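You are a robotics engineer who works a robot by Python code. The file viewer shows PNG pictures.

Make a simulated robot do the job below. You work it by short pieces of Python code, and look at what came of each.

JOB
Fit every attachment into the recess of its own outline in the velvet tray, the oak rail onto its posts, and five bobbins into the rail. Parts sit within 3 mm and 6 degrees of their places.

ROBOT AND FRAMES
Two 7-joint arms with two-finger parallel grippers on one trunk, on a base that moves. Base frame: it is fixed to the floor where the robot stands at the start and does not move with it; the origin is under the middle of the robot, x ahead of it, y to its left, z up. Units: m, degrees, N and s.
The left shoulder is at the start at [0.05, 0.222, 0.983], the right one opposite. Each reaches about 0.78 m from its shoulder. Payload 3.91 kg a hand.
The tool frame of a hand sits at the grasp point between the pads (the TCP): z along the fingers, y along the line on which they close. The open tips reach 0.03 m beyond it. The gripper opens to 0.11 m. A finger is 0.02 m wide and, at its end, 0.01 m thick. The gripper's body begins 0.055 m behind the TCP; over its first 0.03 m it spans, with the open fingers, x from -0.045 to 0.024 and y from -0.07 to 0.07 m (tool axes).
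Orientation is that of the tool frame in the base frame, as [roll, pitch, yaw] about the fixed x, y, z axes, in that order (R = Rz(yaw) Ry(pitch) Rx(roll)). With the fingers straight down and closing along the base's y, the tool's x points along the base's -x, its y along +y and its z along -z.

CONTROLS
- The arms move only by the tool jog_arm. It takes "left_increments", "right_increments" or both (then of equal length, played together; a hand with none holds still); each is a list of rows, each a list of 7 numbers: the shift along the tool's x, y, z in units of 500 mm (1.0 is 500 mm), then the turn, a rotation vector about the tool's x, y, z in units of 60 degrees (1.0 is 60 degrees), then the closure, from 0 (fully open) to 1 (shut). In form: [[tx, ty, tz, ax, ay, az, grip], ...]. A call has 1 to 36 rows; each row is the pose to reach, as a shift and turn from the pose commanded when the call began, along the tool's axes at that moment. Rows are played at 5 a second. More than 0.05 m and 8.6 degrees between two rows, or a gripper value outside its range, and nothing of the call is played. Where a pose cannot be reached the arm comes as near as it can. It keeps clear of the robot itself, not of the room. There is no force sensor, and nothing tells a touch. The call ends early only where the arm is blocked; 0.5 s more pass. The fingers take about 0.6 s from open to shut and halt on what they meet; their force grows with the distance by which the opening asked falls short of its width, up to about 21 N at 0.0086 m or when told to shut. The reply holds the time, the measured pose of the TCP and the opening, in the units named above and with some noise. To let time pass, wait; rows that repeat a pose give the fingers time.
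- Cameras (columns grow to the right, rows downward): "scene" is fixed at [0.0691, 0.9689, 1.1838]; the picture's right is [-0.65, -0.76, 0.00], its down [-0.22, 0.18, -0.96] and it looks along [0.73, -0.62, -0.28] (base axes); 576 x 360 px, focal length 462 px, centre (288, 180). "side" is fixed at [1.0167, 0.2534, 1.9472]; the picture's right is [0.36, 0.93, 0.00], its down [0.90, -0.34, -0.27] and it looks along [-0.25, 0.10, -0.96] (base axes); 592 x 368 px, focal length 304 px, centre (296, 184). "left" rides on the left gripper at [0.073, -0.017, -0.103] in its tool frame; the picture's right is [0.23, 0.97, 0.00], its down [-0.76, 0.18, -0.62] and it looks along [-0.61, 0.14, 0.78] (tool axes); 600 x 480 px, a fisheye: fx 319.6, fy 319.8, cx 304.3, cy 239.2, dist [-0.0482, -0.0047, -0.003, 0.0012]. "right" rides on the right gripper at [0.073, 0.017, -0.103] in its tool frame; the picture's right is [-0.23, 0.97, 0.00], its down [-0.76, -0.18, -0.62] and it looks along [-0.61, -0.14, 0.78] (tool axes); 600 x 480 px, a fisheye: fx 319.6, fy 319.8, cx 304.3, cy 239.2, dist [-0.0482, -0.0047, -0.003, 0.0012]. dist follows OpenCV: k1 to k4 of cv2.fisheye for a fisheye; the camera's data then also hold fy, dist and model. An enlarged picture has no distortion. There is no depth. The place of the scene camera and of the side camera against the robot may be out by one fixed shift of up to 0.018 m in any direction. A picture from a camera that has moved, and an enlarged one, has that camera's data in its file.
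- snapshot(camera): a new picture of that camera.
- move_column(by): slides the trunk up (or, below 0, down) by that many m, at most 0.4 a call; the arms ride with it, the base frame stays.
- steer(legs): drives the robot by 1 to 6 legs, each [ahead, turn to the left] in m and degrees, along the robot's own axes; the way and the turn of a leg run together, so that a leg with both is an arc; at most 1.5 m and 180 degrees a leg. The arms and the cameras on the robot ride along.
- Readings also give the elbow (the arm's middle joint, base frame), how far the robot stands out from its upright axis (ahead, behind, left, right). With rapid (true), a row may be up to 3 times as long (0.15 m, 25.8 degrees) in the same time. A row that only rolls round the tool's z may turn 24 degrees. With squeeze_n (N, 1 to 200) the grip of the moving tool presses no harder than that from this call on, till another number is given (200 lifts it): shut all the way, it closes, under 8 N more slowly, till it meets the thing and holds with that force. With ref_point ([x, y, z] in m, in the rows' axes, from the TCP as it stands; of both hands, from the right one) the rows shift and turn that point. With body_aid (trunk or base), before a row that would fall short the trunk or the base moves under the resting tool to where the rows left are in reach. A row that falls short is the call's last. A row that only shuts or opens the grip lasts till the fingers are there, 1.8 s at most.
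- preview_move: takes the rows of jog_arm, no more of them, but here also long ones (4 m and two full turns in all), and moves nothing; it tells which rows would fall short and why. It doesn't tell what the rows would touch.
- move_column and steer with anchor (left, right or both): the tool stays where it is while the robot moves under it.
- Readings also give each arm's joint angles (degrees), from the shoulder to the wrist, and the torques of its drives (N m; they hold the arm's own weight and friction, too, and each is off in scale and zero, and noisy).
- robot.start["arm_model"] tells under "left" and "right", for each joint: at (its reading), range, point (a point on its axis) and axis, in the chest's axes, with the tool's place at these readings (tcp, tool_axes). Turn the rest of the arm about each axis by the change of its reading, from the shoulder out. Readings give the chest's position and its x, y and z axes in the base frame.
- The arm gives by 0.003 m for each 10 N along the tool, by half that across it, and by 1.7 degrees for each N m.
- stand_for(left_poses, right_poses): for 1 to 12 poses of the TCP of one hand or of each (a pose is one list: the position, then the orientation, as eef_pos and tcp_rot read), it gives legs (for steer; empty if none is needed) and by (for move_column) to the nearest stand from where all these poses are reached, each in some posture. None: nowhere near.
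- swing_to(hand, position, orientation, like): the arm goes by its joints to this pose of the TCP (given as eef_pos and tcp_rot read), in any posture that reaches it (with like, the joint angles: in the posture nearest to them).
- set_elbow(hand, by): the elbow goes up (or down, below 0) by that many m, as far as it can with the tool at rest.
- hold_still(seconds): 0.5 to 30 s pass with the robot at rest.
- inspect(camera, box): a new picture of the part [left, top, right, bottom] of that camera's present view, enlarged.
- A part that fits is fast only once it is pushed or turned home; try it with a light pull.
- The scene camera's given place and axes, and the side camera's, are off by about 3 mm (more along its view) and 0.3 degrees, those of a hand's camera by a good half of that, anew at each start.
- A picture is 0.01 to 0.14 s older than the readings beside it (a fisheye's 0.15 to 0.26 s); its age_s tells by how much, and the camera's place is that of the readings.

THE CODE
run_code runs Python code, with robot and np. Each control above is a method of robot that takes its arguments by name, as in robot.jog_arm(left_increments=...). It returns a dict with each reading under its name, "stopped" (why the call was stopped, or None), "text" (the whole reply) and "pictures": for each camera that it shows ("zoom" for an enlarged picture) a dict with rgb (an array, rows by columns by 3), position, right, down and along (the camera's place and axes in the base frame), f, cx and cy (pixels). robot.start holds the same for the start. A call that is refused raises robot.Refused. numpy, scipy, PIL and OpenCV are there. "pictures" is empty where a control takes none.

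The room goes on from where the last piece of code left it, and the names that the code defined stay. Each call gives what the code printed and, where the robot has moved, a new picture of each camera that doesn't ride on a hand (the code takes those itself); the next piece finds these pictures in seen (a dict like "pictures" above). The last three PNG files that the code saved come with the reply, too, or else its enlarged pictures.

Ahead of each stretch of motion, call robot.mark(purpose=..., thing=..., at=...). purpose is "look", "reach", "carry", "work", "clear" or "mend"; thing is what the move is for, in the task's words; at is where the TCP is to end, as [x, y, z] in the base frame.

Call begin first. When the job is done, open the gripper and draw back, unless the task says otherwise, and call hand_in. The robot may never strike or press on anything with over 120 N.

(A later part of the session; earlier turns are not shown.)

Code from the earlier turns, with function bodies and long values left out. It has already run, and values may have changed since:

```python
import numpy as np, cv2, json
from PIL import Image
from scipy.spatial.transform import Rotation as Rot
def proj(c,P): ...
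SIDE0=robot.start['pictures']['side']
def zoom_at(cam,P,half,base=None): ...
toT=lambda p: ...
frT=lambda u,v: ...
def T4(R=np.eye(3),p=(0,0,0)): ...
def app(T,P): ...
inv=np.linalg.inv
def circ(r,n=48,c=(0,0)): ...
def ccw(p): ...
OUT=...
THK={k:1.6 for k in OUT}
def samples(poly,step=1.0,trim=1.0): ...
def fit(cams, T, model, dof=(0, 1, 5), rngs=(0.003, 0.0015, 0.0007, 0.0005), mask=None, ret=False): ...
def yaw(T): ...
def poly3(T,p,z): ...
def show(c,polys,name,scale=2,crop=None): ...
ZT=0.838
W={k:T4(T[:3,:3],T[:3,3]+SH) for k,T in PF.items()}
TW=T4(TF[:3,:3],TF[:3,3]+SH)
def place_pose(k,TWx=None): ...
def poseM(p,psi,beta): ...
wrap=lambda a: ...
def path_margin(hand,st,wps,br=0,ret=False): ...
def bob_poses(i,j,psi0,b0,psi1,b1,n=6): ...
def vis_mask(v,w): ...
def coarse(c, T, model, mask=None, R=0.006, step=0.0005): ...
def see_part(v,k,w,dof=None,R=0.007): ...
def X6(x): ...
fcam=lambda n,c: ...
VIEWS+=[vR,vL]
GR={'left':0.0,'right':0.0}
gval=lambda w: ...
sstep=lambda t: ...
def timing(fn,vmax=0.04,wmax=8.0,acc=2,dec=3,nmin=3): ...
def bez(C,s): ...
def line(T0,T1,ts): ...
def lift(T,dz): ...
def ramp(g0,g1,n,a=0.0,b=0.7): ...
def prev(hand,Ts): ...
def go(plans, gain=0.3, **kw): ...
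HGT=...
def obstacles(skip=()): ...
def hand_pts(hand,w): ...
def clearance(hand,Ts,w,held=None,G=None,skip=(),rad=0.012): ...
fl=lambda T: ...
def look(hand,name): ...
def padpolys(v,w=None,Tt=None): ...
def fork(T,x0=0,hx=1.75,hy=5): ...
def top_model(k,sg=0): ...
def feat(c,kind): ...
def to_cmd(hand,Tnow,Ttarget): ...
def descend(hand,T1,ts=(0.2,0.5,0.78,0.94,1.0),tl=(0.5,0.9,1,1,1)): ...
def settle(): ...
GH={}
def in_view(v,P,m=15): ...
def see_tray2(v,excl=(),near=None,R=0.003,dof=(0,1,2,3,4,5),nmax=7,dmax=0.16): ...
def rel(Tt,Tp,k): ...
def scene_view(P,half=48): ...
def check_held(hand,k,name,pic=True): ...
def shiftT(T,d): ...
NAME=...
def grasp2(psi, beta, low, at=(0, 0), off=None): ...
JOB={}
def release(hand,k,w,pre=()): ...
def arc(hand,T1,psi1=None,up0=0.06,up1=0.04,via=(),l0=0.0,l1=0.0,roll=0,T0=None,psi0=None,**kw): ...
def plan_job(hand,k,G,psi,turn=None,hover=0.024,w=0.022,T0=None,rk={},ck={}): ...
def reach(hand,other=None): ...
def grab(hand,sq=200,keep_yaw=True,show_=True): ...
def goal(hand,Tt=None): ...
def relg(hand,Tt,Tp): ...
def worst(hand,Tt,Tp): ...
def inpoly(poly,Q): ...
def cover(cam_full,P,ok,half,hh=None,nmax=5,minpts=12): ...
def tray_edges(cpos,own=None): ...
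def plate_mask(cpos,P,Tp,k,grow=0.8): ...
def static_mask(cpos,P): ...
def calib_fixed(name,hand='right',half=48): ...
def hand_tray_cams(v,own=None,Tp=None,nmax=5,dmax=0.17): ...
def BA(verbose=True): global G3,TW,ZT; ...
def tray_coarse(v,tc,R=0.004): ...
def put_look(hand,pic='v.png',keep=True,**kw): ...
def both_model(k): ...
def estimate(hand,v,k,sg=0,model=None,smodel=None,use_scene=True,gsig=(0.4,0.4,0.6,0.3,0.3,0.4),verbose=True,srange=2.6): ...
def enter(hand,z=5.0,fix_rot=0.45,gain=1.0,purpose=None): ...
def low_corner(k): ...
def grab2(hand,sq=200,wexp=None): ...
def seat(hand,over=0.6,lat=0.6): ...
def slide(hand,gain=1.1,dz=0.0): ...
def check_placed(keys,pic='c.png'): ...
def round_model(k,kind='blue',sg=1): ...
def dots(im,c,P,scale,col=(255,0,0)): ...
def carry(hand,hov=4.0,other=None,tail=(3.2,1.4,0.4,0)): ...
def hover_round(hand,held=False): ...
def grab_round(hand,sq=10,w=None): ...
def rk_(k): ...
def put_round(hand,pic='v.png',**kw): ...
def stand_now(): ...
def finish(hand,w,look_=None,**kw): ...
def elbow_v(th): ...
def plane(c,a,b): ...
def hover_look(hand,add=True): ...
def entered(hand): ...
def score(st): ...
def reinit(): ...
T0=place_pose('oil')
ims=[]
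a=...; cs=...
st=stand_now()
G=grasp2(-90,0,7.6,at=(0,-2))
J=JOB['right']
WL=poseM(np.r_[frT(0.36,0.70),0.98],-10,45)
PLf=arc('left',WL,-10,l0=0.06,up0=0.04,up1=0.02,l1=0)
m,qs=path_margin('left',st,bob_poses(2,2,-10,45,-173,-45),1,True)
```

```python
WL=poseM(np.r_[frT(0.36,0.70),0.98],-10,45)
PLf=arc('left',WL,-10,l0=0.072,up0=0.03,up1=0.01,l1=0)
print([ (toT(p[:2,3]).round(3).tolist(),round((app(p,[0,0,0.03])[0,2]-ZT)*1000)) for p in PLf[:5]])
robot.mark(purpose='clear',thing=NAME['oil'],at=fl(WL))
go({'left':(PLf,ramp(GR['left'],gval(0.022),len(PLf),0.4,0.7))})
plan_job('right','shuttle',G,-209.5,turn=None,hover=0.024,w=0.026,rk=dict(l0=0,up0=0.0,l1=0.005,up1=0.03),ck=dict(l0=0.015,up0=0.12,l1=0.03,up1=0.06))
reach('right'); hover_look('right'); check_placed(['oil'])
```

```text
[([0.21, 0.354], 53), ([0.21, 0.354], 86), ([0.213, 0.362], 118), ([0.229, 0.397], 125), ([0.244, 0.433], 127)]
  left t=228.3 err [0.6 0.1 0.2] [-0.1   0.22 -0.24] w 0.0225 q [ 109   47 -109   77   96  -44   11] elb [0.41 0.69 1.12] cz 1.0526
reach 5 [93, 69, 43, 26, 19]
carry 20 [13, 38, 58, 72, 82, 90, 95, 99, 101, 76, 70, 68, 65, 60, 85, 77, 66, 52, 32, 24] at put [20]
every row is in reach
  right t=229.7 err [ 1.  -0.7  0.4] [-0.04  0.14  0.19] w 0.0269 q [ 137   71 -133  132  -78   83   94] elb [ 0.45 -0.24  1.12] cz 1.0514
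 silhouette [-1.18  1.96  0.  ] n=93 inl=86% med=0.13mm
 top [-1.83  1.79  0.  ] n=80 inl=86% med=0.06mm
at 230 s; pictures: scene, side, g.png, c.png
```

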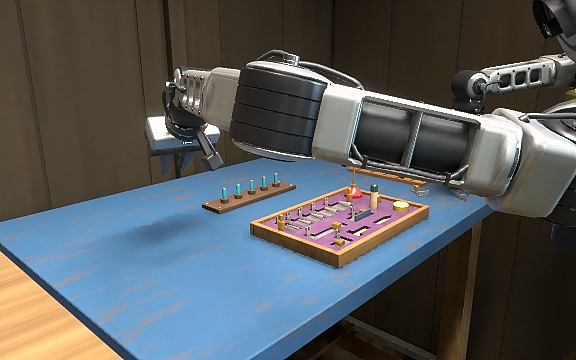

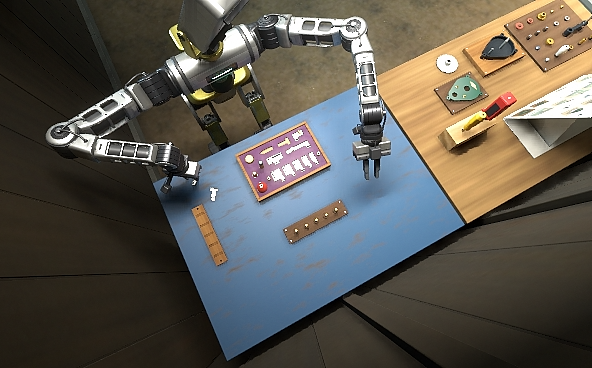

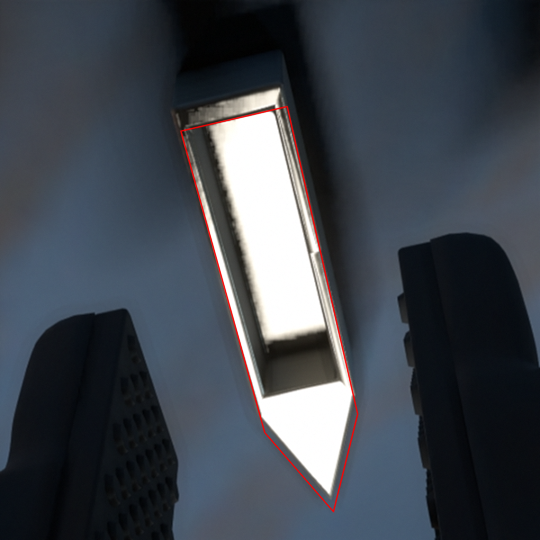

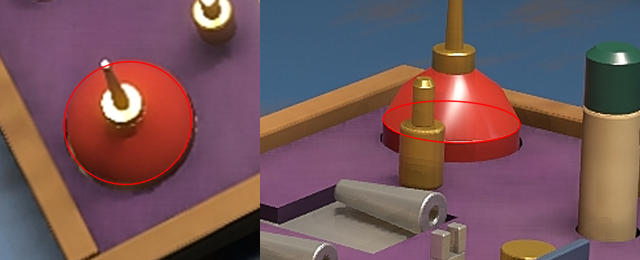

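```python
J=JOB['right']; v=J['v']; c=J['c']; mk=vis_mask(v,v['w'])
if VIEWS and VIEWS[-1] is v: VIEWS.pop()
T0=J['T']@T4(p=[0,0.002,0])
T2,info,D,res=fit(c,T0,top_model('shuttle'),dof=(0,1,5),rngs=(0.0007,0.0005,0.0005),mask=mk,ret=True)
print(((T2[:3,3]-W['shuttle'][:3,3])*1000).round(2),wrap(yaw(T2)-yaw(W['shuttle'])),info)
im=show(c,[(poly3(T2,OUT['shuttle'],10.4),(255,0,0)),(poly3(T2,OUT['shuttle'],0),(0,255,0))],None,1.6)
g=np.clip((c['rgb']/255.)**0.5*255,0,255).astype(np.uint8); g=cv2.resize(g,None,fx=1.6,fy=1.6,interpolation=cv2.INTER_CUBIC)
Image.fromarray(np.hstack([im,g])).save('g.png')
```

```text
[0.4  0.55 0.  ] 0.12437871443870563 n=108 inl=84% med=0.05mm
at 230 s; pictures: g.png
```

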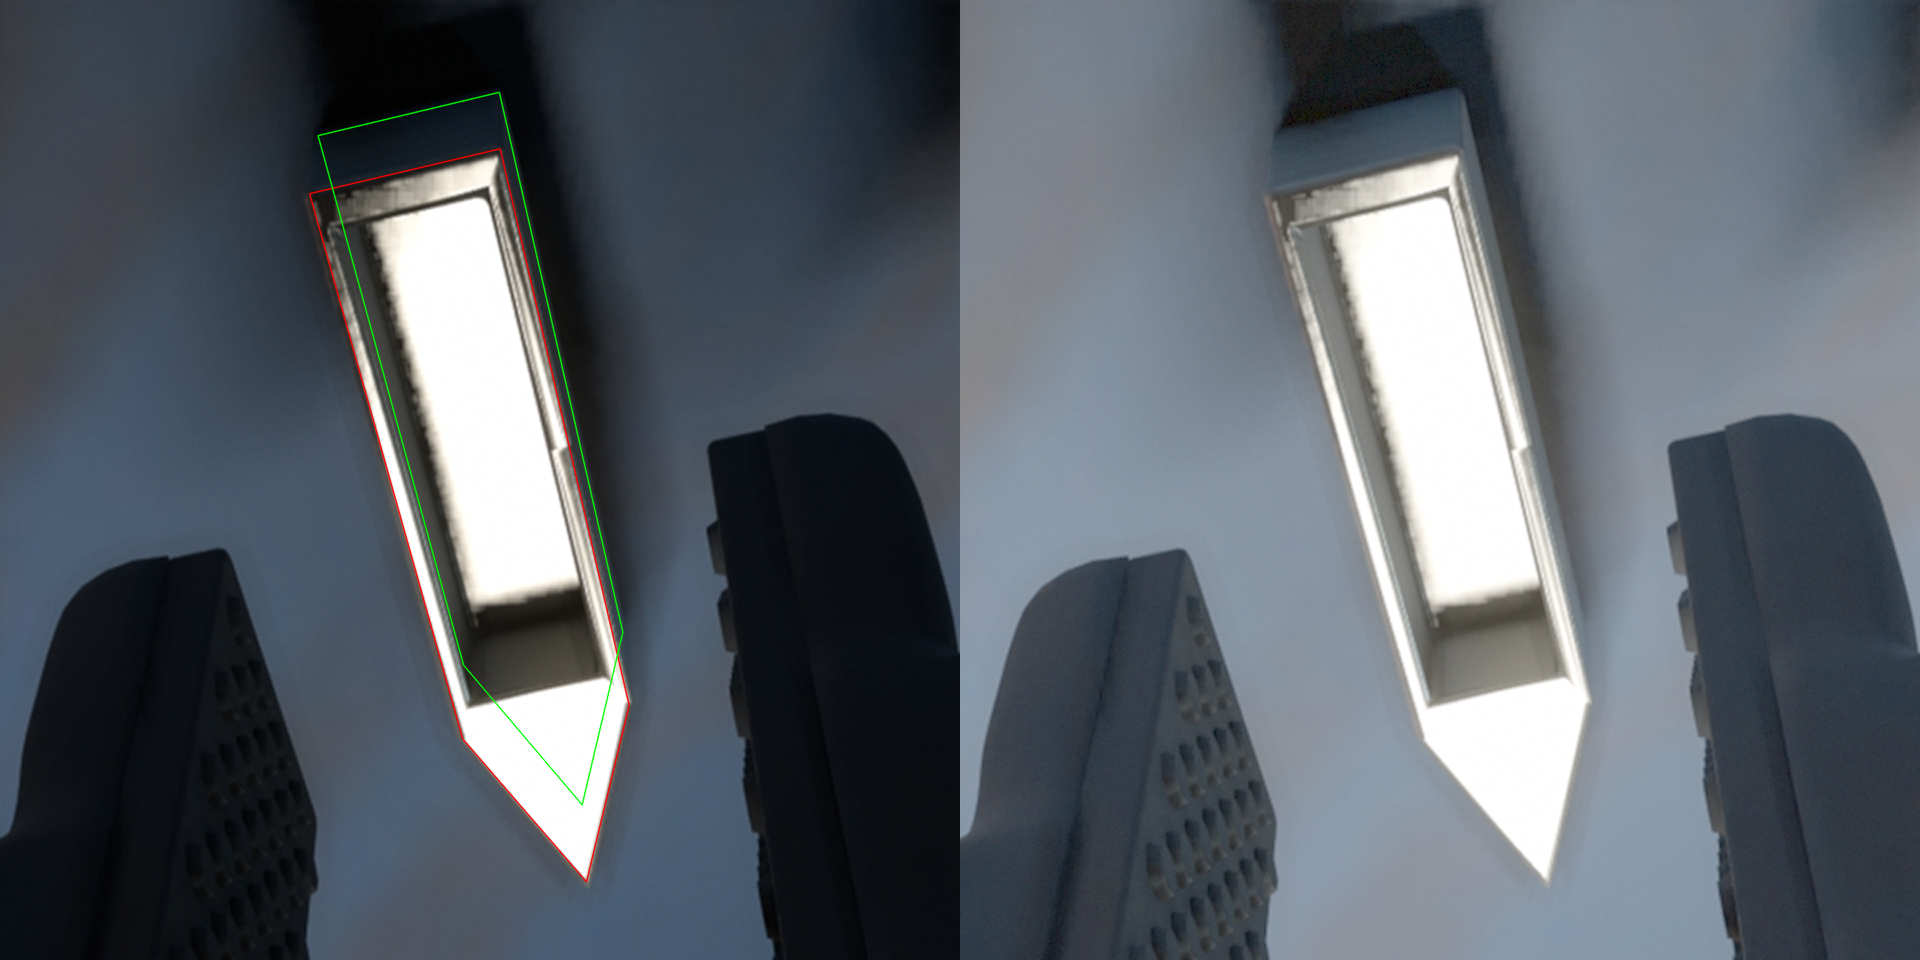

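```python
J['T']=T2; J['im']=show(c,[(poly3(T2,OUT['shuttle'],10.4),(255,0,0))],None,0.9)
grab2('right',14); print(low_corner('shuttle'))
```

```text
move [ -0.8   1.6 -24.9] 0.25
  right t=232.8 err [0.2 0.2 0.4] [ 0.01  0.22 -0.21] w 0.0119 q [ 125   73 -125  133  -83   83   97] elb [ 0.46 -0.24  1.1 ] cz 1.0513
in hand vs plan [-0.22  0.86  1.05] [0.09 0.06 0.39] n=37 inl=92% med=0.05mm w 0.0119
6.54
at 233 s; pictures: scene, side, g.png
```

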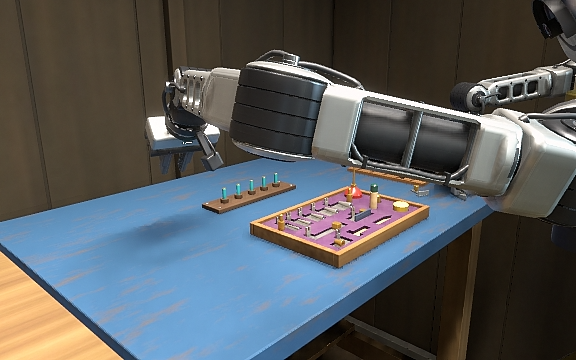

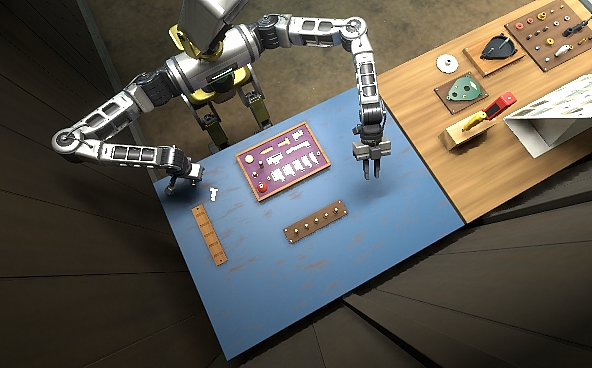

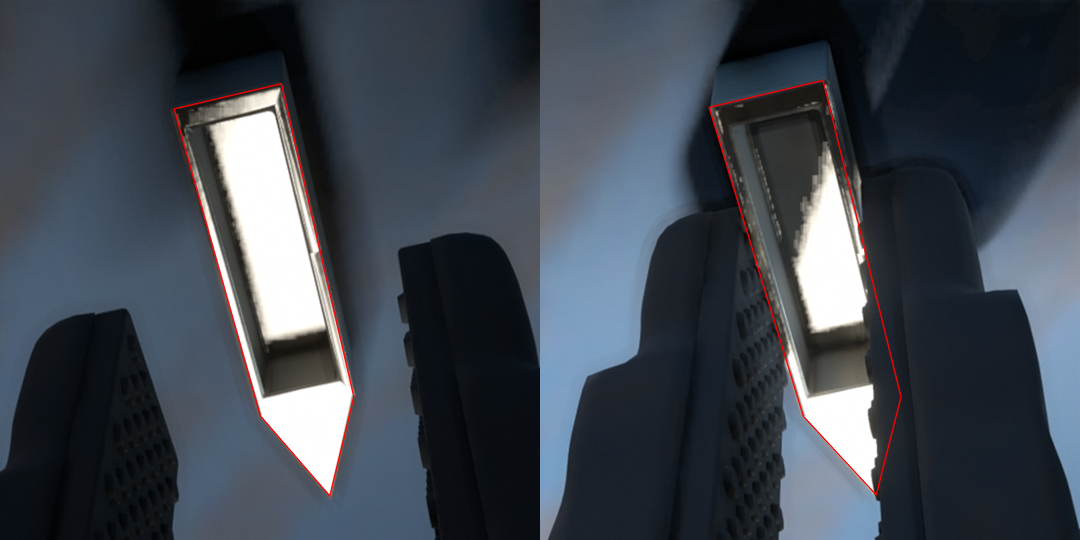

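```python
carry('right'); put_look('right',keep=False)
```

```text
right t=238.1 err [ 0.6  0.8 -1.7] [-0.02  0.06 -0.07] w 0.0119 q [ 108   13 -102  105  -75   79    2] elb [0.61 0.02 1.14] cz 1.0538
 vs reading [ 0.  -0.3  0.6] [0.04 0.05 0.01] slip [ 0.11 -0.81 -0.38  0.13  0.16 -0.3 ] ray -1.4 tray:107/117 tray:91/92 tray:68/71 tray:29/31 tray:19/19 hand:39/40 scene:35/64
 rel (array([ 0.76, -0.61,  8.95]), array([ 0.18,  0.22, -0.34])) corners (array([ 0.56, -0.65,  8.84]), array([ 0.88, -0.58,  9.04])) torq [11.89, 1.44, 5.53, -2.96]
at 239 s; pictures: scene, side, v.png
```

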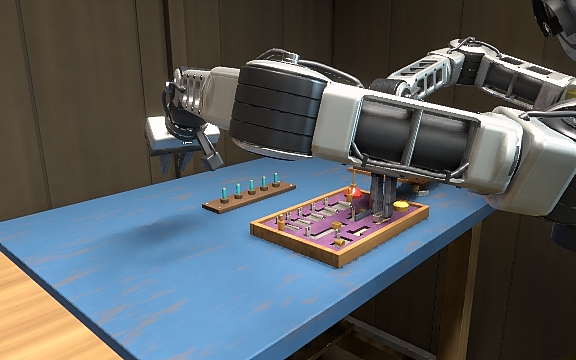

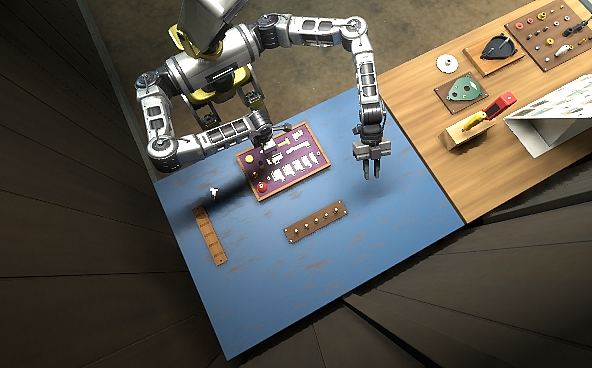

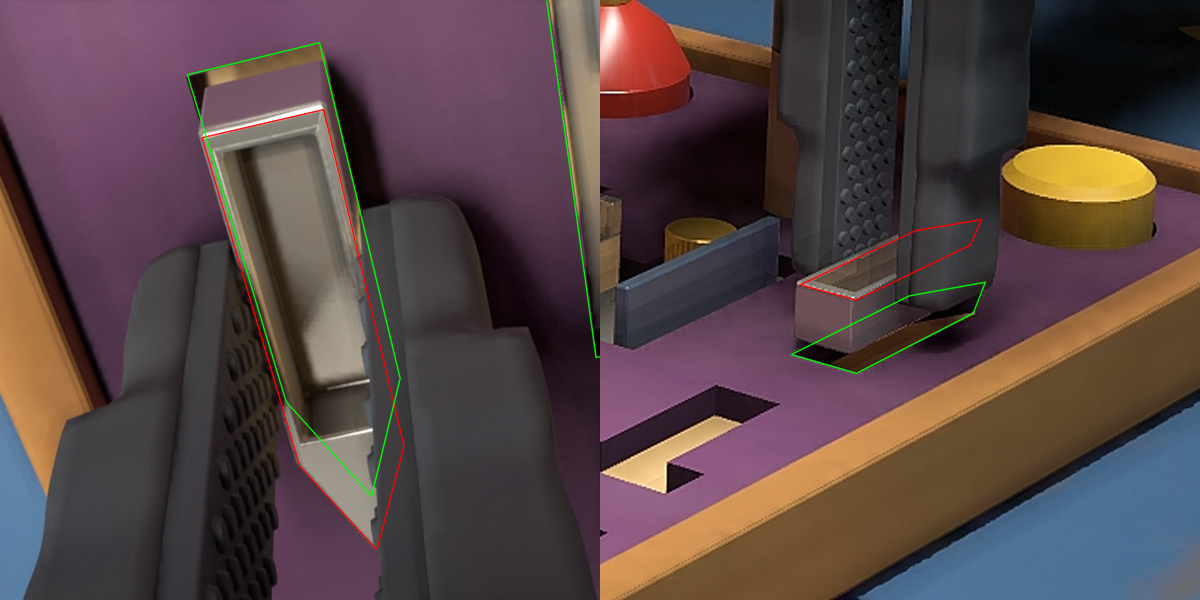

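```python
J=JOB['right']; v=J['vp']; k='shuttle'; Tn=v['T']@inv(GH[k]); print(relg('right',TW,Tn),relg('right',TW,J['Tp']))
cs=scene_view(poly3(Tn,OUT[k],2).mean(0)); c=J['cp']
def pp(T,col): return [(poly3(T,OUT[k],10.4),col),(poly3(T,OUT[k],0),col)]
u,w_=(proj(cs,app(Tn,[0,0.018,0.005]))[0]*5).astype(int)
ims=[show(cs,pp(T_,col),None,5)[w_-250:w_+250,u-250:u+250] for T_,col in ((Tn,(0,255,255)),(J['Tp'],(255,0,0)))]+[show(cs,[],None,5)[w_-250:w_+250,u-250:u+250]]
u,w_=(proj(c,app(Tn,[0,0.018,0.005]))[0]*2.5).astype(int); w_=max(w_,250)
ims2=[show(c,pp(T_,col),None,2.5)[w_-250:w_+250,u-250:u+250] for T_,col in ((Tn,(0,255,255)),(J['Tp'],(255,0,0)))]+[show(c,[],None,2.5)[w_-250:w_+250,u-250:u+250]]
Image.fromarray(np.vstack([np.hstack(ims),np.hstack(ims2)])).save('v.png')
```

```text
(array([0.65, 0.2 , 9.33]), array([ 0.05,  0.06, -0.03])) (array([ 0.76, -0.61,  8.95]), array([ 0.18,  0.22, -0.34]))
at 239 s; pictures: v.png
```

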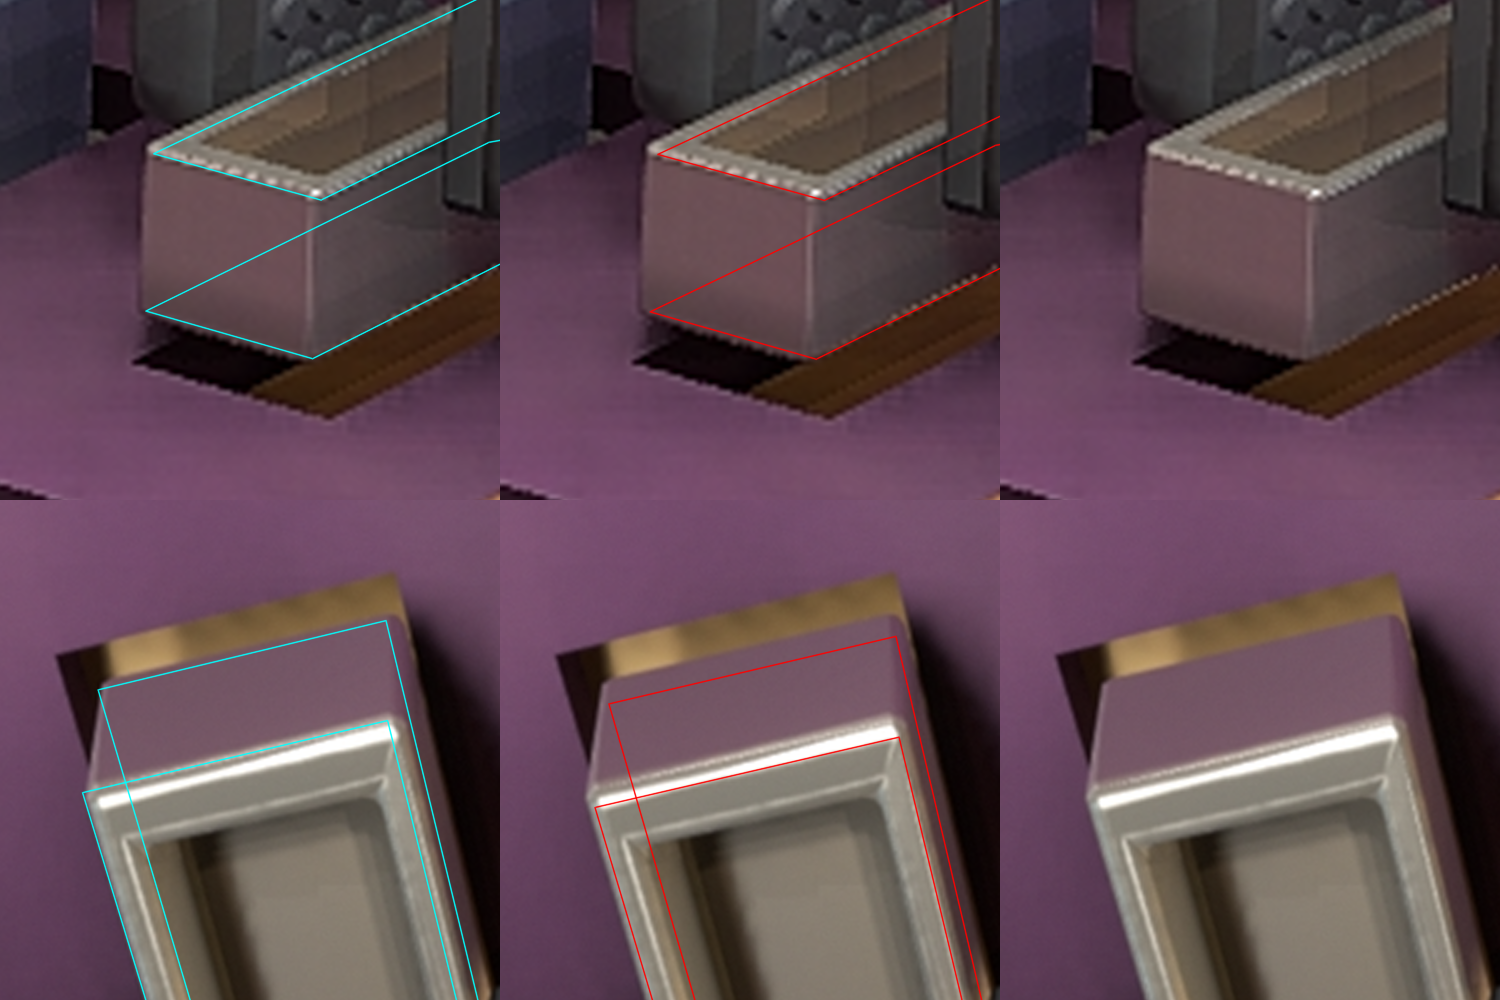

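```python
J['Tp']=shiftT(Tn,(0.28,0.25,0.1))
enter('right',z=4.6); put_look('right',keep=False,gsig=(0.03,0.03,0.03,0.03,0.03,0.03),use_scene=False); print(entered('right'))
```

```text
move [-0.87 -0.55 -4.82] [0. 0. 0.]
  right t=239.5 err [1.2 0.  0.7] [-0.01 -0.04  0.13] w 0.0119 q [ 108   13 -102  105  -75   78    2] elb [0.61 0.02 1.14] cz 1.0538
 vs reading [-0.1 -0.   0.6] [ 0.14  0.03 -0.04] slip [-0.02 -0.01  0.01  0.   -0.   -0.  ]  tray:105/116 tray:65/70 tray:60/62 tray:28/30 tray:17/17 hand:21/42
 rel (array([ 0.04, -0.29,  5.83]), array([ 0.08,  0.1 , -0.  ])) corners (array([ 0.04, -0.29,  5.78]), array([ 0.04, -0.29,  5.87])) torq [11.61, 1.65, 5.42, -2.84]
True
at 240 s; pictures: scene, side, v.png
```

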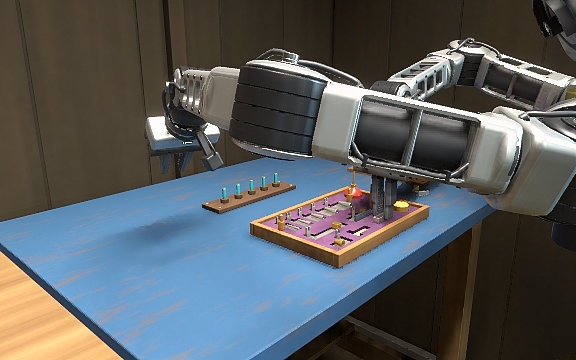

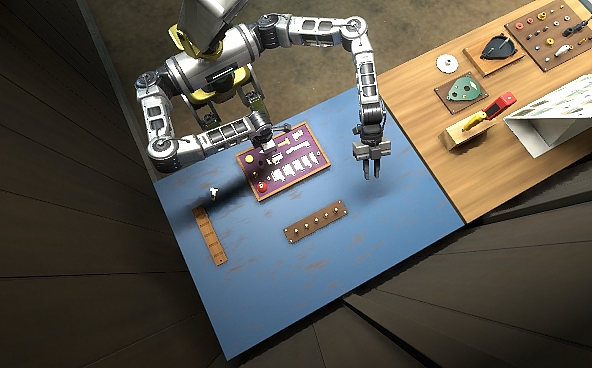

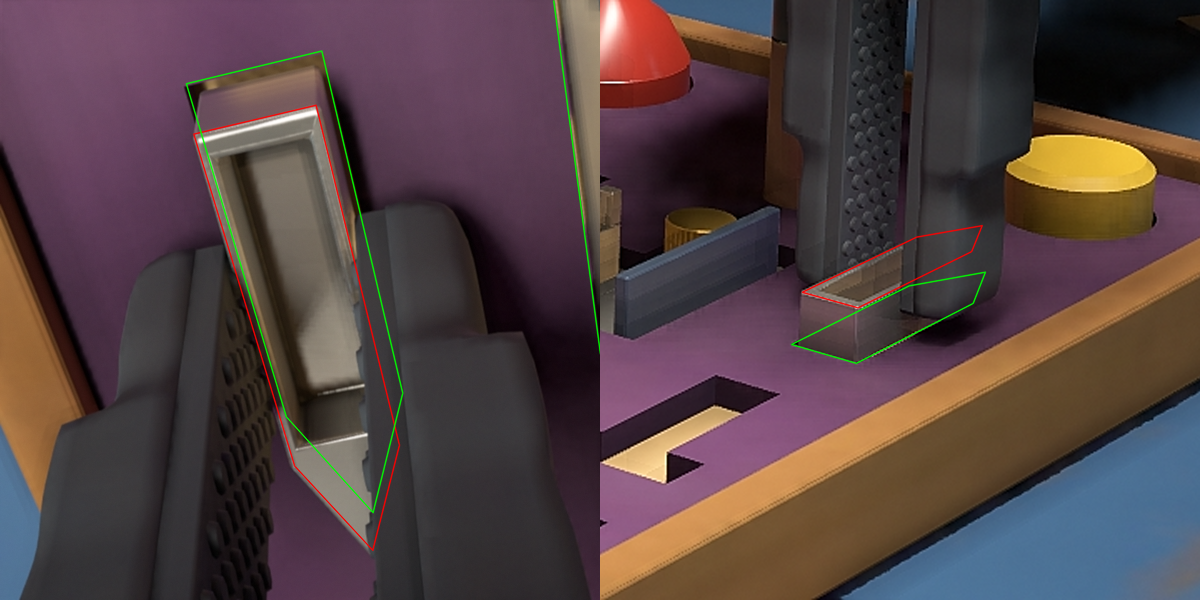

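```python
seat('right',over=-0.2); release('right','shuttle',0.019); settle()
st=stand_now(); G=grasp2(180,0,8.2)
plan_job('right','guide',G,-112.84,turn=None,hover=0.022,w=0.018,rk=dict(l0=0.025,up0=0.10,l1=0.01,up1=0.09),ck=dict(l0=0.015,up0=0.125,l1=0.03,up1=0.065))
J=JOB['right']; print(J['turn'],J['spin'])
P2=arc('right',lift(J['B'],0.011),J['psi']+J['turn'],T0=J['A'],psi0=J['psi'],**J['ck'])
m,qs=path_margin('right',st,J['P1']+[J['A']]+P2+[J['B']],0,True); print(m); print(np.round(qs[::3]).astype(int))
print([ (toT(p[:2,3]).round(3).tolist(),round((app(p,[0,0,0.03])[0,2]-ZT)*1000)) for p in J['P1']])
```

```text
right t=240.7 err [ 0.6 -0.4  1.2] [-0.01 -0.04  0.03] w 0.0119 q [ 107   13 -102  105  -76   78    3] elb [0.61 0.02 1.14] cz 1.0539
  right t=241.3 err [ 0.6 -0.7  0.8] [-0.02  0.06  0.03] w 0.0189 q [ 107   13 -102  105  -76   78    3] elb [0.61 0.02 1.14] cz 1.0539
reach 11 [7, 40, 59, 76, 81, 110, 101, 68, 42, 22, 14]
carry 14 [13, 43, 71, 88, 98, 78, 74, 80, 66, 68, 77, 47, 27, 20] at put [9]
every row is in reach
-60.40048714606864 0.0
4.366918554241181
[[  99   14  -91  106  -82   89    5]
 [ 138   20 -121  109  -49   69   -7]
 [ 133   44 -119  116  -62   80   -3]
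 [ 125   55 -123  119  -74   78    0]
 [ 123   55 -123  120  -77   77    1]
 [ 132   43 -119  116  -63   80   21]
 [ 133   22 -116  107  -53   74   45]
 [ 109    6  -90   93  -71   91   79]
 [  98   -4  -90   86  -82   90   94]]
[([0.085, 0.436], 33), ([0.086, 0.431], 66), ([0.09, 0.405], 95), ([0.096, 0.369], 109), ([0.102, 0.33], 114), ([0.108, 0.292], 112), ([0.114, 0.254], 102), ([0.12, 0.219], 85), ([0.123, 0.198], 59), ([0.124, 0.194], 38), ([0.124, 0.194], 30)]
at 242 s; pictures: scene, side
```

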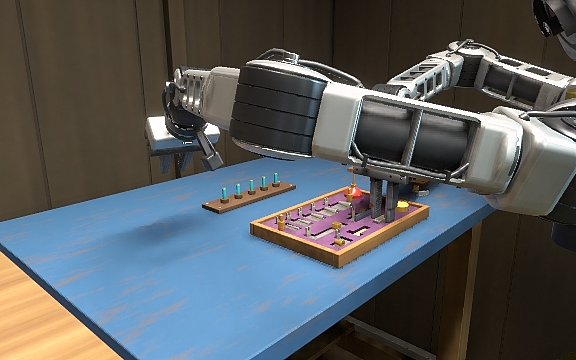

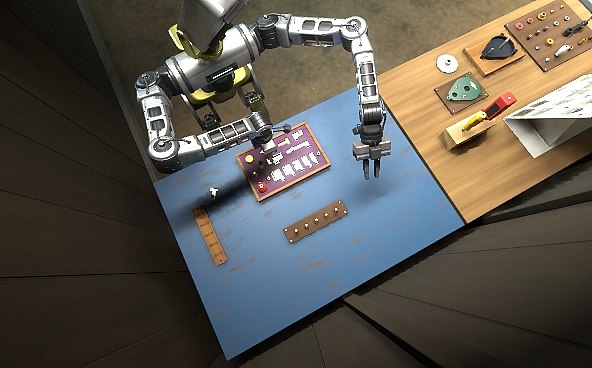

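```python
reach('right'); check_placed(['shuttle']); hover_look('right')
```

```text
right t=244.5 err [-0.2 -1.  -0.1] [ 0.01 -0.22 -0.16] w 0.0189 q [ 111   58 -107  119  -80   86    2] elb [ 0.53 -0.19  1.11] cz 1.0518
 silhouette [-1.86 -0.06  0.  ] n=85 inl=79% med=0.03mm
 top [-1.65  0.23  0.  ] n=97 inl=59% med=0.18mm
at 245 s; pictures: scene, side, c.png, g.png
```

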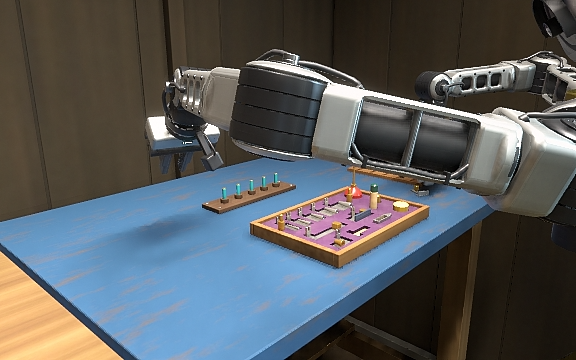

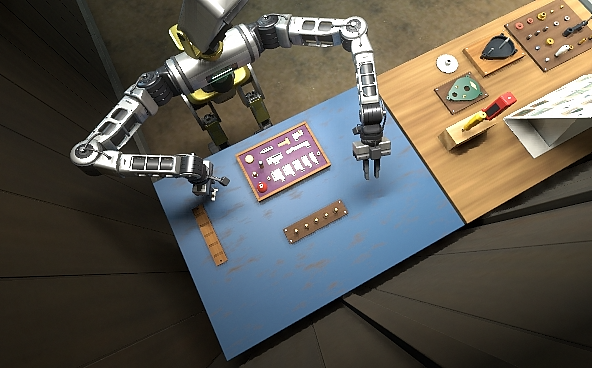

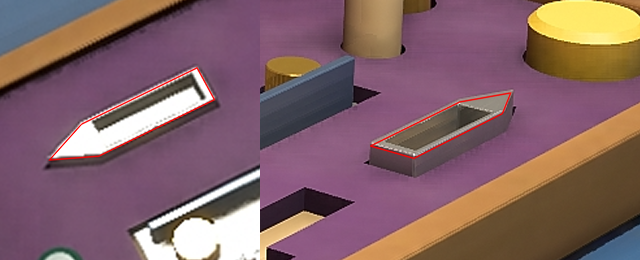

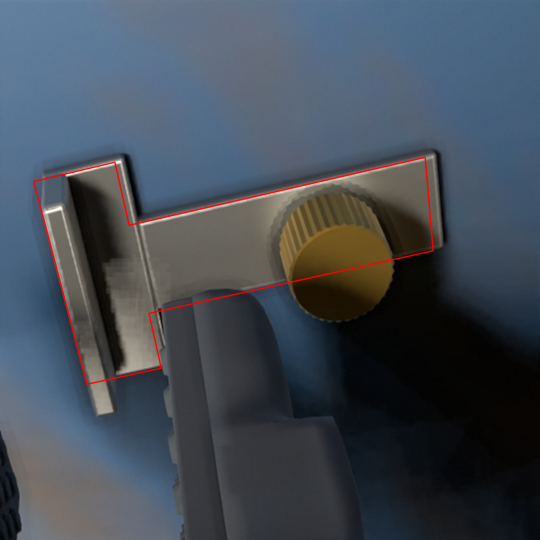

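```python
J=JOB['right']; v=J['v']; c=J['c']; mk=vis_mask(v,v['w']); k='guide'
if VIEWS and VIEWS[-1] is v: VIEWS.pop()
FENCE=ccw(np.array([(14,1),(-14,1),(-14,-1),(14,-1.)]))
def guide_model(kind='blue',sg=1):
    P,N,I=samples(OUT['guide']); Pf,Nf,_=samples(FENCE,0.7,0.4)
    def m(c,T):
        o=app(inv(T),c['position'])[0]*1000; face=np.sum((o[:2]-P)*N,1)>0; Q=np.c_[P,np.where(face,0,1.6)]; ok=np.ones(len(P),bool)
        for z in np.linspace(2,15,14):
            t=(z-Q[:,2])/(o[2]-Q[:,2]); X=Q[:,:2]+(o[:2]-Q[:,:2])*t[:,None]
            if z>5: ok&=np.linalg.norm(X-[0,-32],axis=1)>7
            if z<12.4: ok&=~((np.abs(X[:,0])<14.3)&(np.abs(X[:,1])<1.0))
        return Q[ok]/1000,np.c_[N,np.zeros(len(N))][ok],kind,sg
    return m
T0=J['T']@T4(p=[0.0003,-0.0012,0])
T2,info=fit(c,T0,guide_model(),dof=(0,1,5),rngs=(0.0009,0.0006,0.0005),mask=mk)
print(((T2[:3,3]-W[k][:3,3])*1000).round(2),wrap(yaw(T2)-yaw(W[k])),info)
im=show(c,[(poly3(T2,OUT[k],1.6),(255,0,0)),(poly3(T2,FENCE,12.3),(0,255,0)),(poly3(T2,circ(6,48,(0,-32)),15),(0,255,0))],None,1.6)
im2=dots(show(c,[],None,1.6),c,app(T2,guide_model()(c,T2)[0]),1.6)
Image.fromarray(np.hstack([im,im2])).save('g.png')
```

```text
[-0.49 -0.53  0.  ] -0.21104271371706318 n=72 inl=82% med=0.06mm
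at 245 s; pictures: g.png
```

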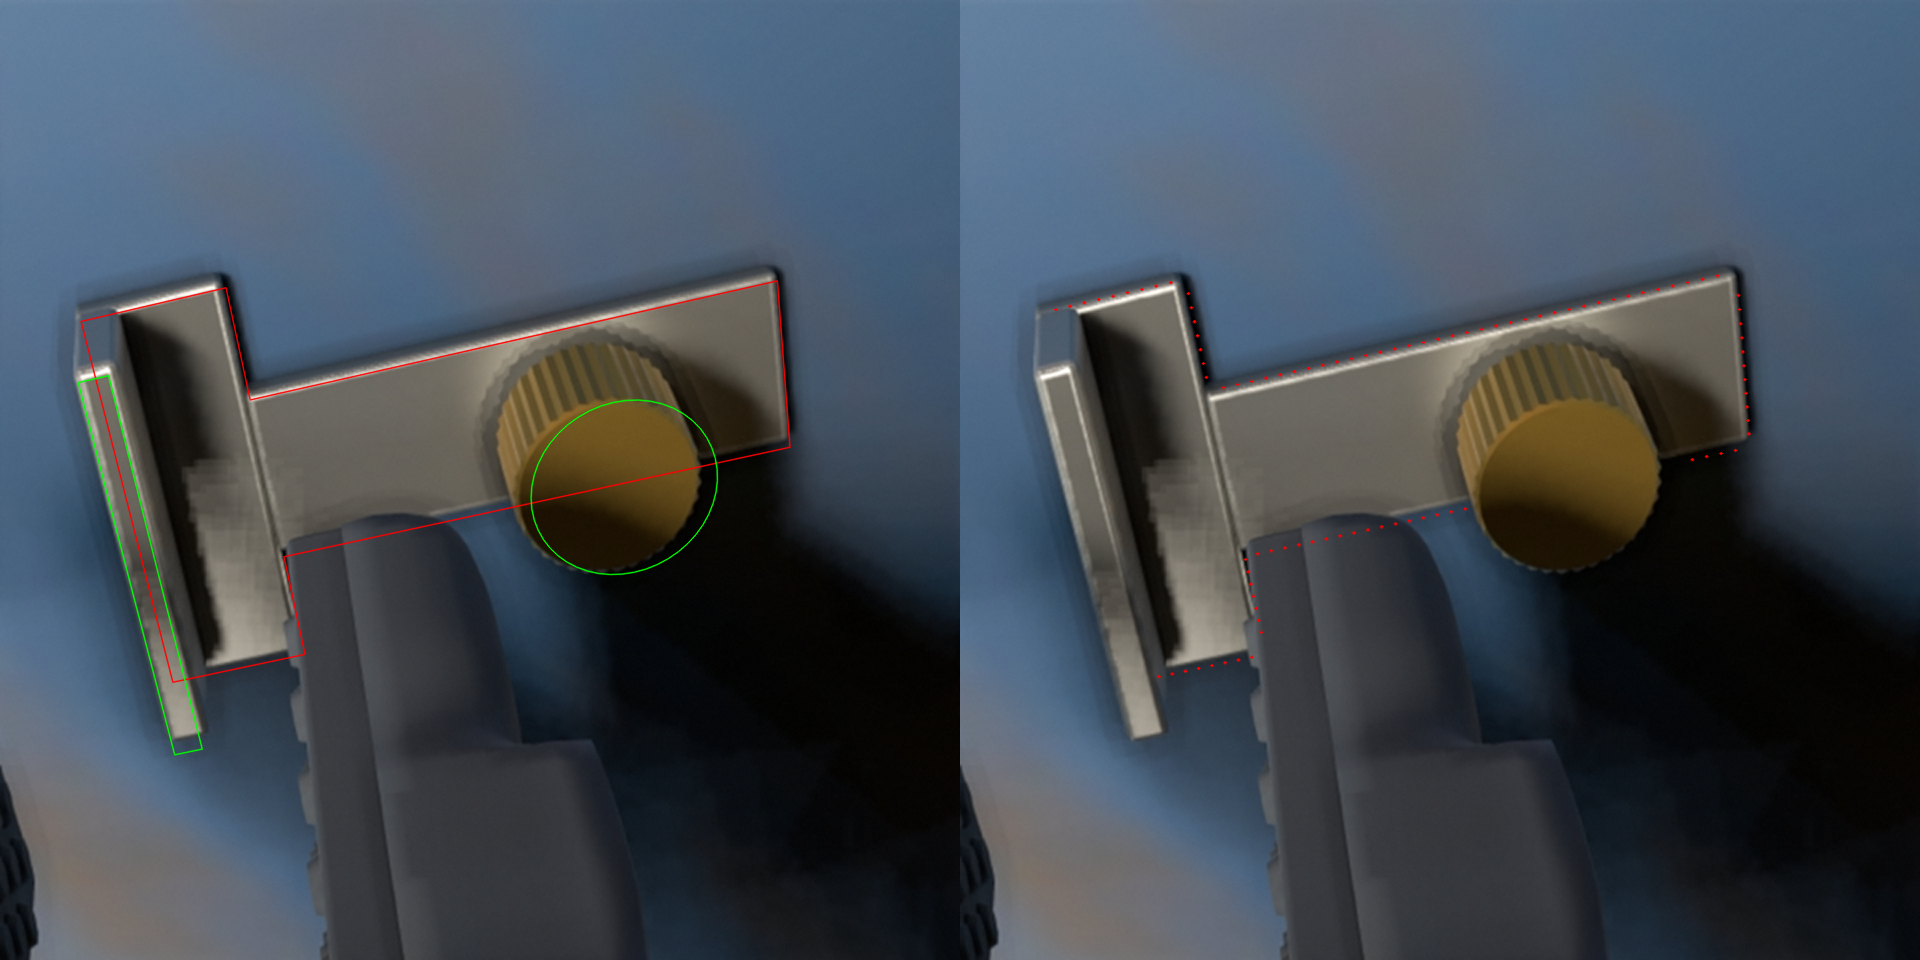

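```python
def guide_top(c,T):
    P,N,I=samples(OUT['guide']); Pf,Nf,_=samples(FENCE,0.7,0.3); o=app(inv(T),c['position'])[0]*1000; Q=np.c_[P,np.full(len(P),1.6)]; ok=np.ones(len(P),bool)
    for z in np.linspace(2,15,14):
        t=(z-Q[:,2])/(o[2]-Q[:,2]); X=Q[:,:2]+(o[:2]-Q[:,:2])*t[:,None]
        if z>5: ok&=np.linalg.norm(X-[0,-31],axis=1)>7
        if z<12.4: ok&=~((np.abs(X[:,0])<14.3)&(np.abs(X[:,1])<1.3))
    far=np.sum((o[:2]-Pf)*Nf,1)<0
    Q=np.vstack([Q[ok],np.c_[Pf,np.full(len(Pf),12.3)][far]]); NN=np.vstack([N[ok],Nf[far]])
    return Q/1000,np.c_[NN,np.zeros(len(NN))],'lum',0
T3,info=fit(c,T2@T4(p=[0.00055,0.00015,0]),guide_top,dof=(0,1,5),rngs=(0.0005,0.0004),mask=mk)
print(((T3[:3,3]-W[k][:3,3])*1000).round(2),wrap(yaw(T3)-yaw(W[k])),info)
im=show(c,[(poly3(T3,OUT[k],1.6),(255,0,0)),(poly3(T3,FENCE,12.3),(0,255,0)),(poly3(T3,circ(6,48,(0,-31)),15),(0,255,0))],None,1.6)
Image.fromarray(im).save('g.png')
```

```text
[-0.58 -0.56  0.  ] 0.5833692540395816 n=110 inl=86% med=0.08mm
at 245 s; pictures: g.png
```

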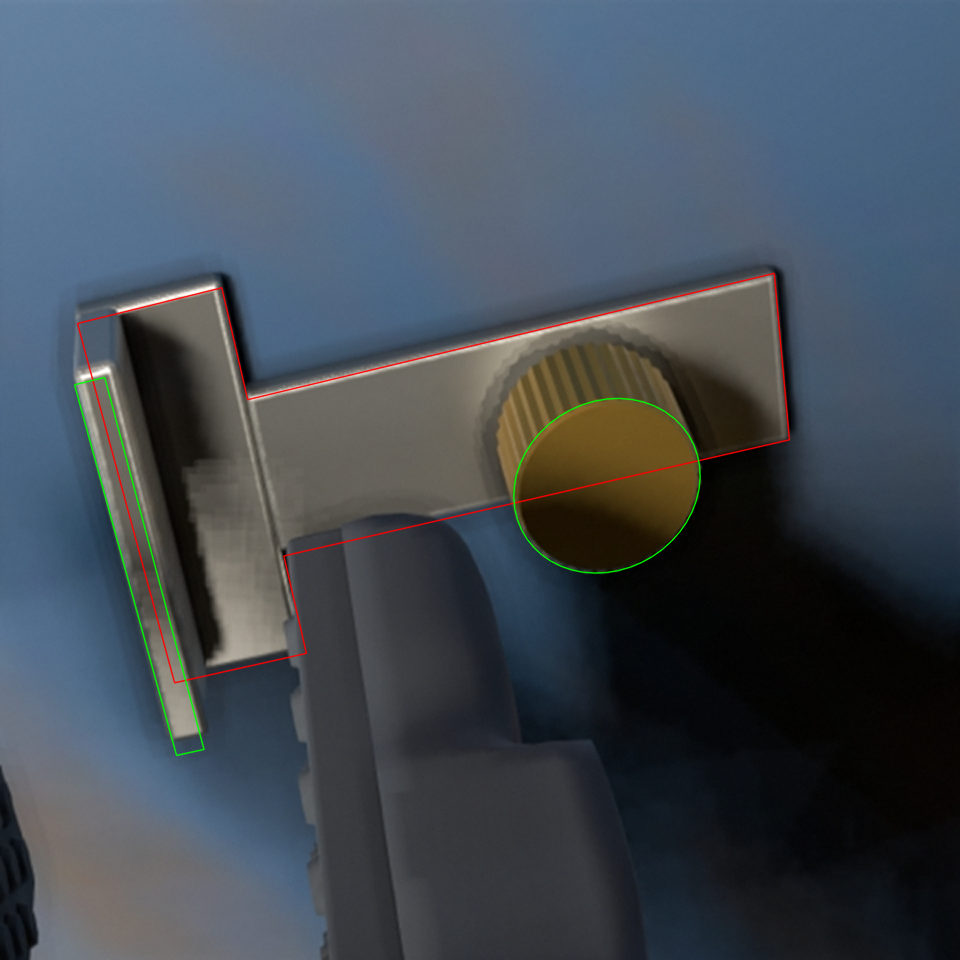

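```python
def guide_top2(c,T):
    P,N,_,_=guide_top(c,T); P=P.copy(); P[P[:,2]>0.01,2]=0.012; return P,N,'lum',-1
T3,info=fit(c,T2@T4(p=[0.0006,0.00015,0]),guide_top2,dof=(0,1,5),rngs=(0.0008,0.0005,0.0004),mask=mk)
print(((T3[:3,3]-W[k][:3,3])*1000).round(2),wrap(yaw(T3)-yaw(W[k])),info)
im=show(c,[(poly3(T3,OUT[k],1.6),(255,0,0)),(poly3(T3,FENCE,12.0),(0,255,0)),(poly3(T3,circ(6,48,(0,-31)),15),(0,255,0))],None,1.6)
Image.fromarray(im).save('g.png')
```

```text
[-0.52 -0.27  0.  ] 0.11055166909719105 n=108 inl=82% med=0.04mm
at 245 s; pictures: g.png
```

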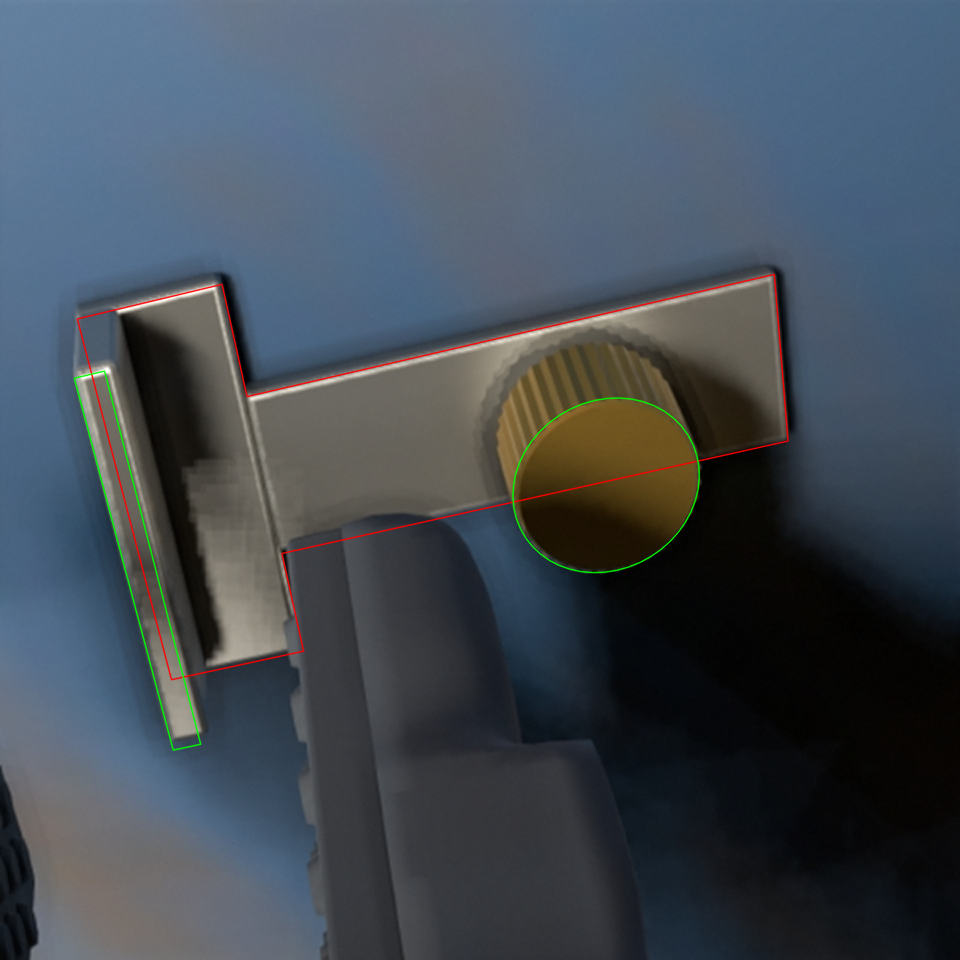

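```python
J['T']=T3; J['G']=grasp2(180,0,8.1,at=(0,-0.15)); J['im']=show(c,[(poly3(T3,OUT[k],1.6),(255,0,0))],None,0.9)
grab('right',200,show_=False)
v2=J['v2']; c2=J['c2']; mk=vis_mask(v2,v2['w'])
T0=T4(J['Tt'][:3,:3],J['Tt'][:3,3]+(v2['T'][:3,3]-J['A2'][:3,3])*[1,1,0])
T5=coarse(c2,T0,guide_top2,mk,0.0015,0.00025); T5,info=fit(c2,T5,guide_top2,rngs=(0.0008,0.0005,0.0004),mask=mk); GH[k]=inv(T5)@v2['T']; d=J['G']@inv(GH[k])
print('in hand',(d[:3,3]*1000).round(2),np.degrees(Rot.from_matrix(d[:3,:3]).as_rotvec()).round(2),info,low_corner(k))
Image.fromarray(show(c2,[(poly3(T5,OUT[k],1.6),(255,0,0)),(poly3(T5,FENCE,11.6),(0,255,0)),(poly3(T5,circ(6,48,(0,-31)),15),(0,255,0))],None,1.5)).save('g.png')
```

```text
move [ -0.    0.8 -22.8] 0.26
  right t=246.6 err [-0.5 -0.2  0.6] [ 0.01 -0.22 -0.16] w 0.0019 q [ 108   58 -108  119  -83   83    2] elb [ 0.53 -0.19  1.1 ] cz 1.0518
in hand vs plan [-0.79  0.25  0.44] [0.18 0.12 0.13] n=71 inl=80% med=0.07mm w 0.0019
in hand [-0.8   0.24  0.44] [0.18 0.12 0.12] n=65 inl=97% med=0.04mm 7.64
at 247 s; pictures: scene, side, g.png
```

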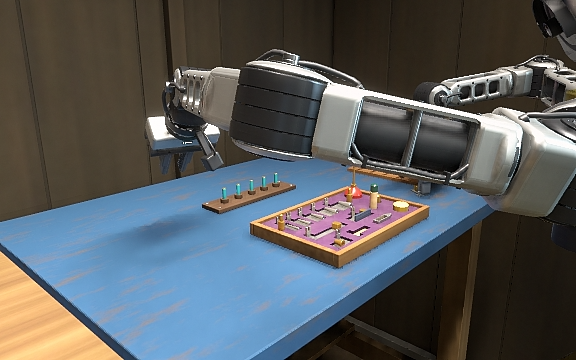

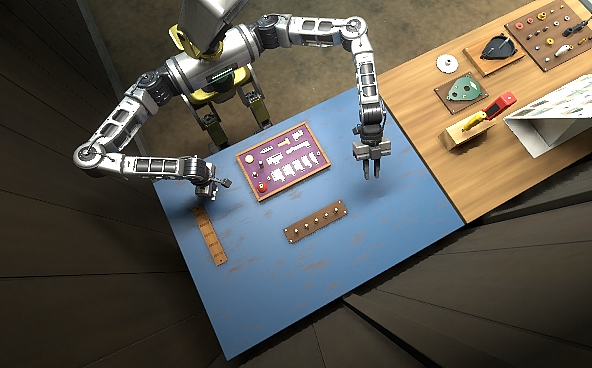

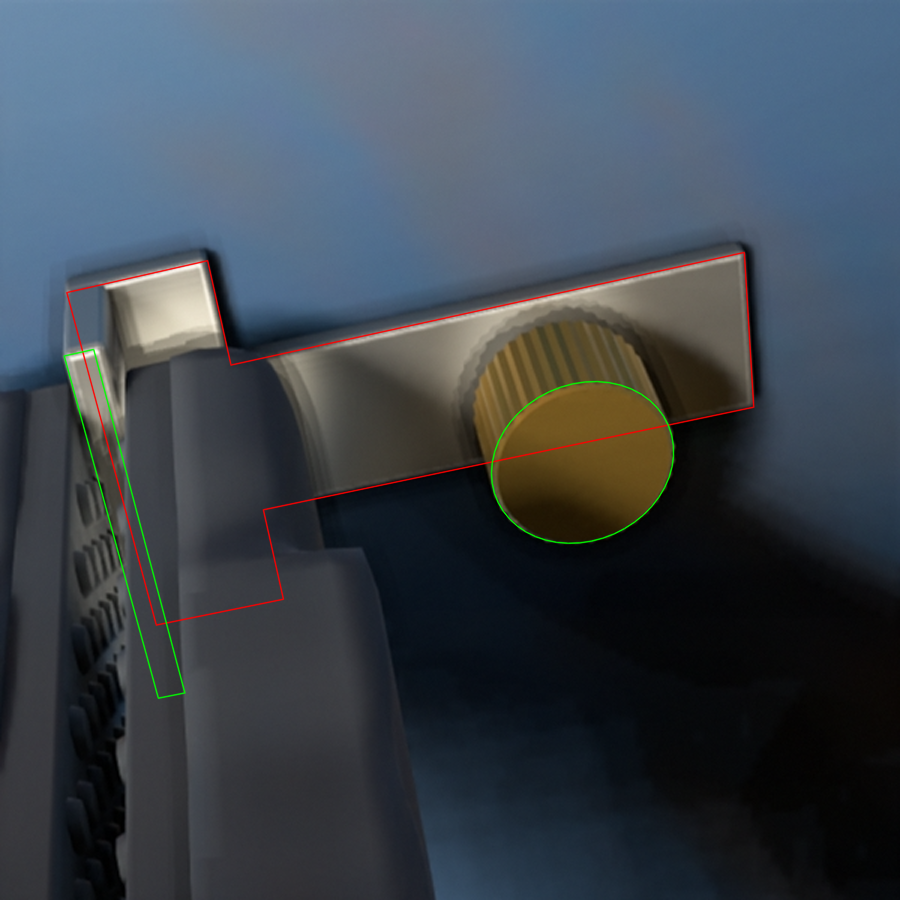

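```python
carry('right',hov=4.5); put_look('right',keep=False,model=guide_top2)
```

```text
right t=250.8 err [1.2 1.3 0.2] [-0.11 -0.09 -0.04] w 0.0019 q [ 115   -7 -108   86  -63   73   88] elb [0.58 0.12 1.17] cz 1.0526
 vs reading [-0.  -0.2 -0.6] [-0.1  -0.01 -0.09] slip [ 0.63  0.23  0.66 -0.14  0.08 -0.52] ray 1.2 tray:90/93 tray:79/85 tray:46/46 tray:23/34 tray:18/18 tray:7/17 hand:52/65 scene:78/115
 rel (array([ 1.36,  0.45, 11.04]), array([-0.38, -0.01, -0.45])) corners (array([ 1.01,  0.34, 11.03]), array([ 1.37,  0.56, 11.33])) torq [11.99, 3.65, 4.91, -4.2]
at 251 s; pictures: scene, side, v.png
```

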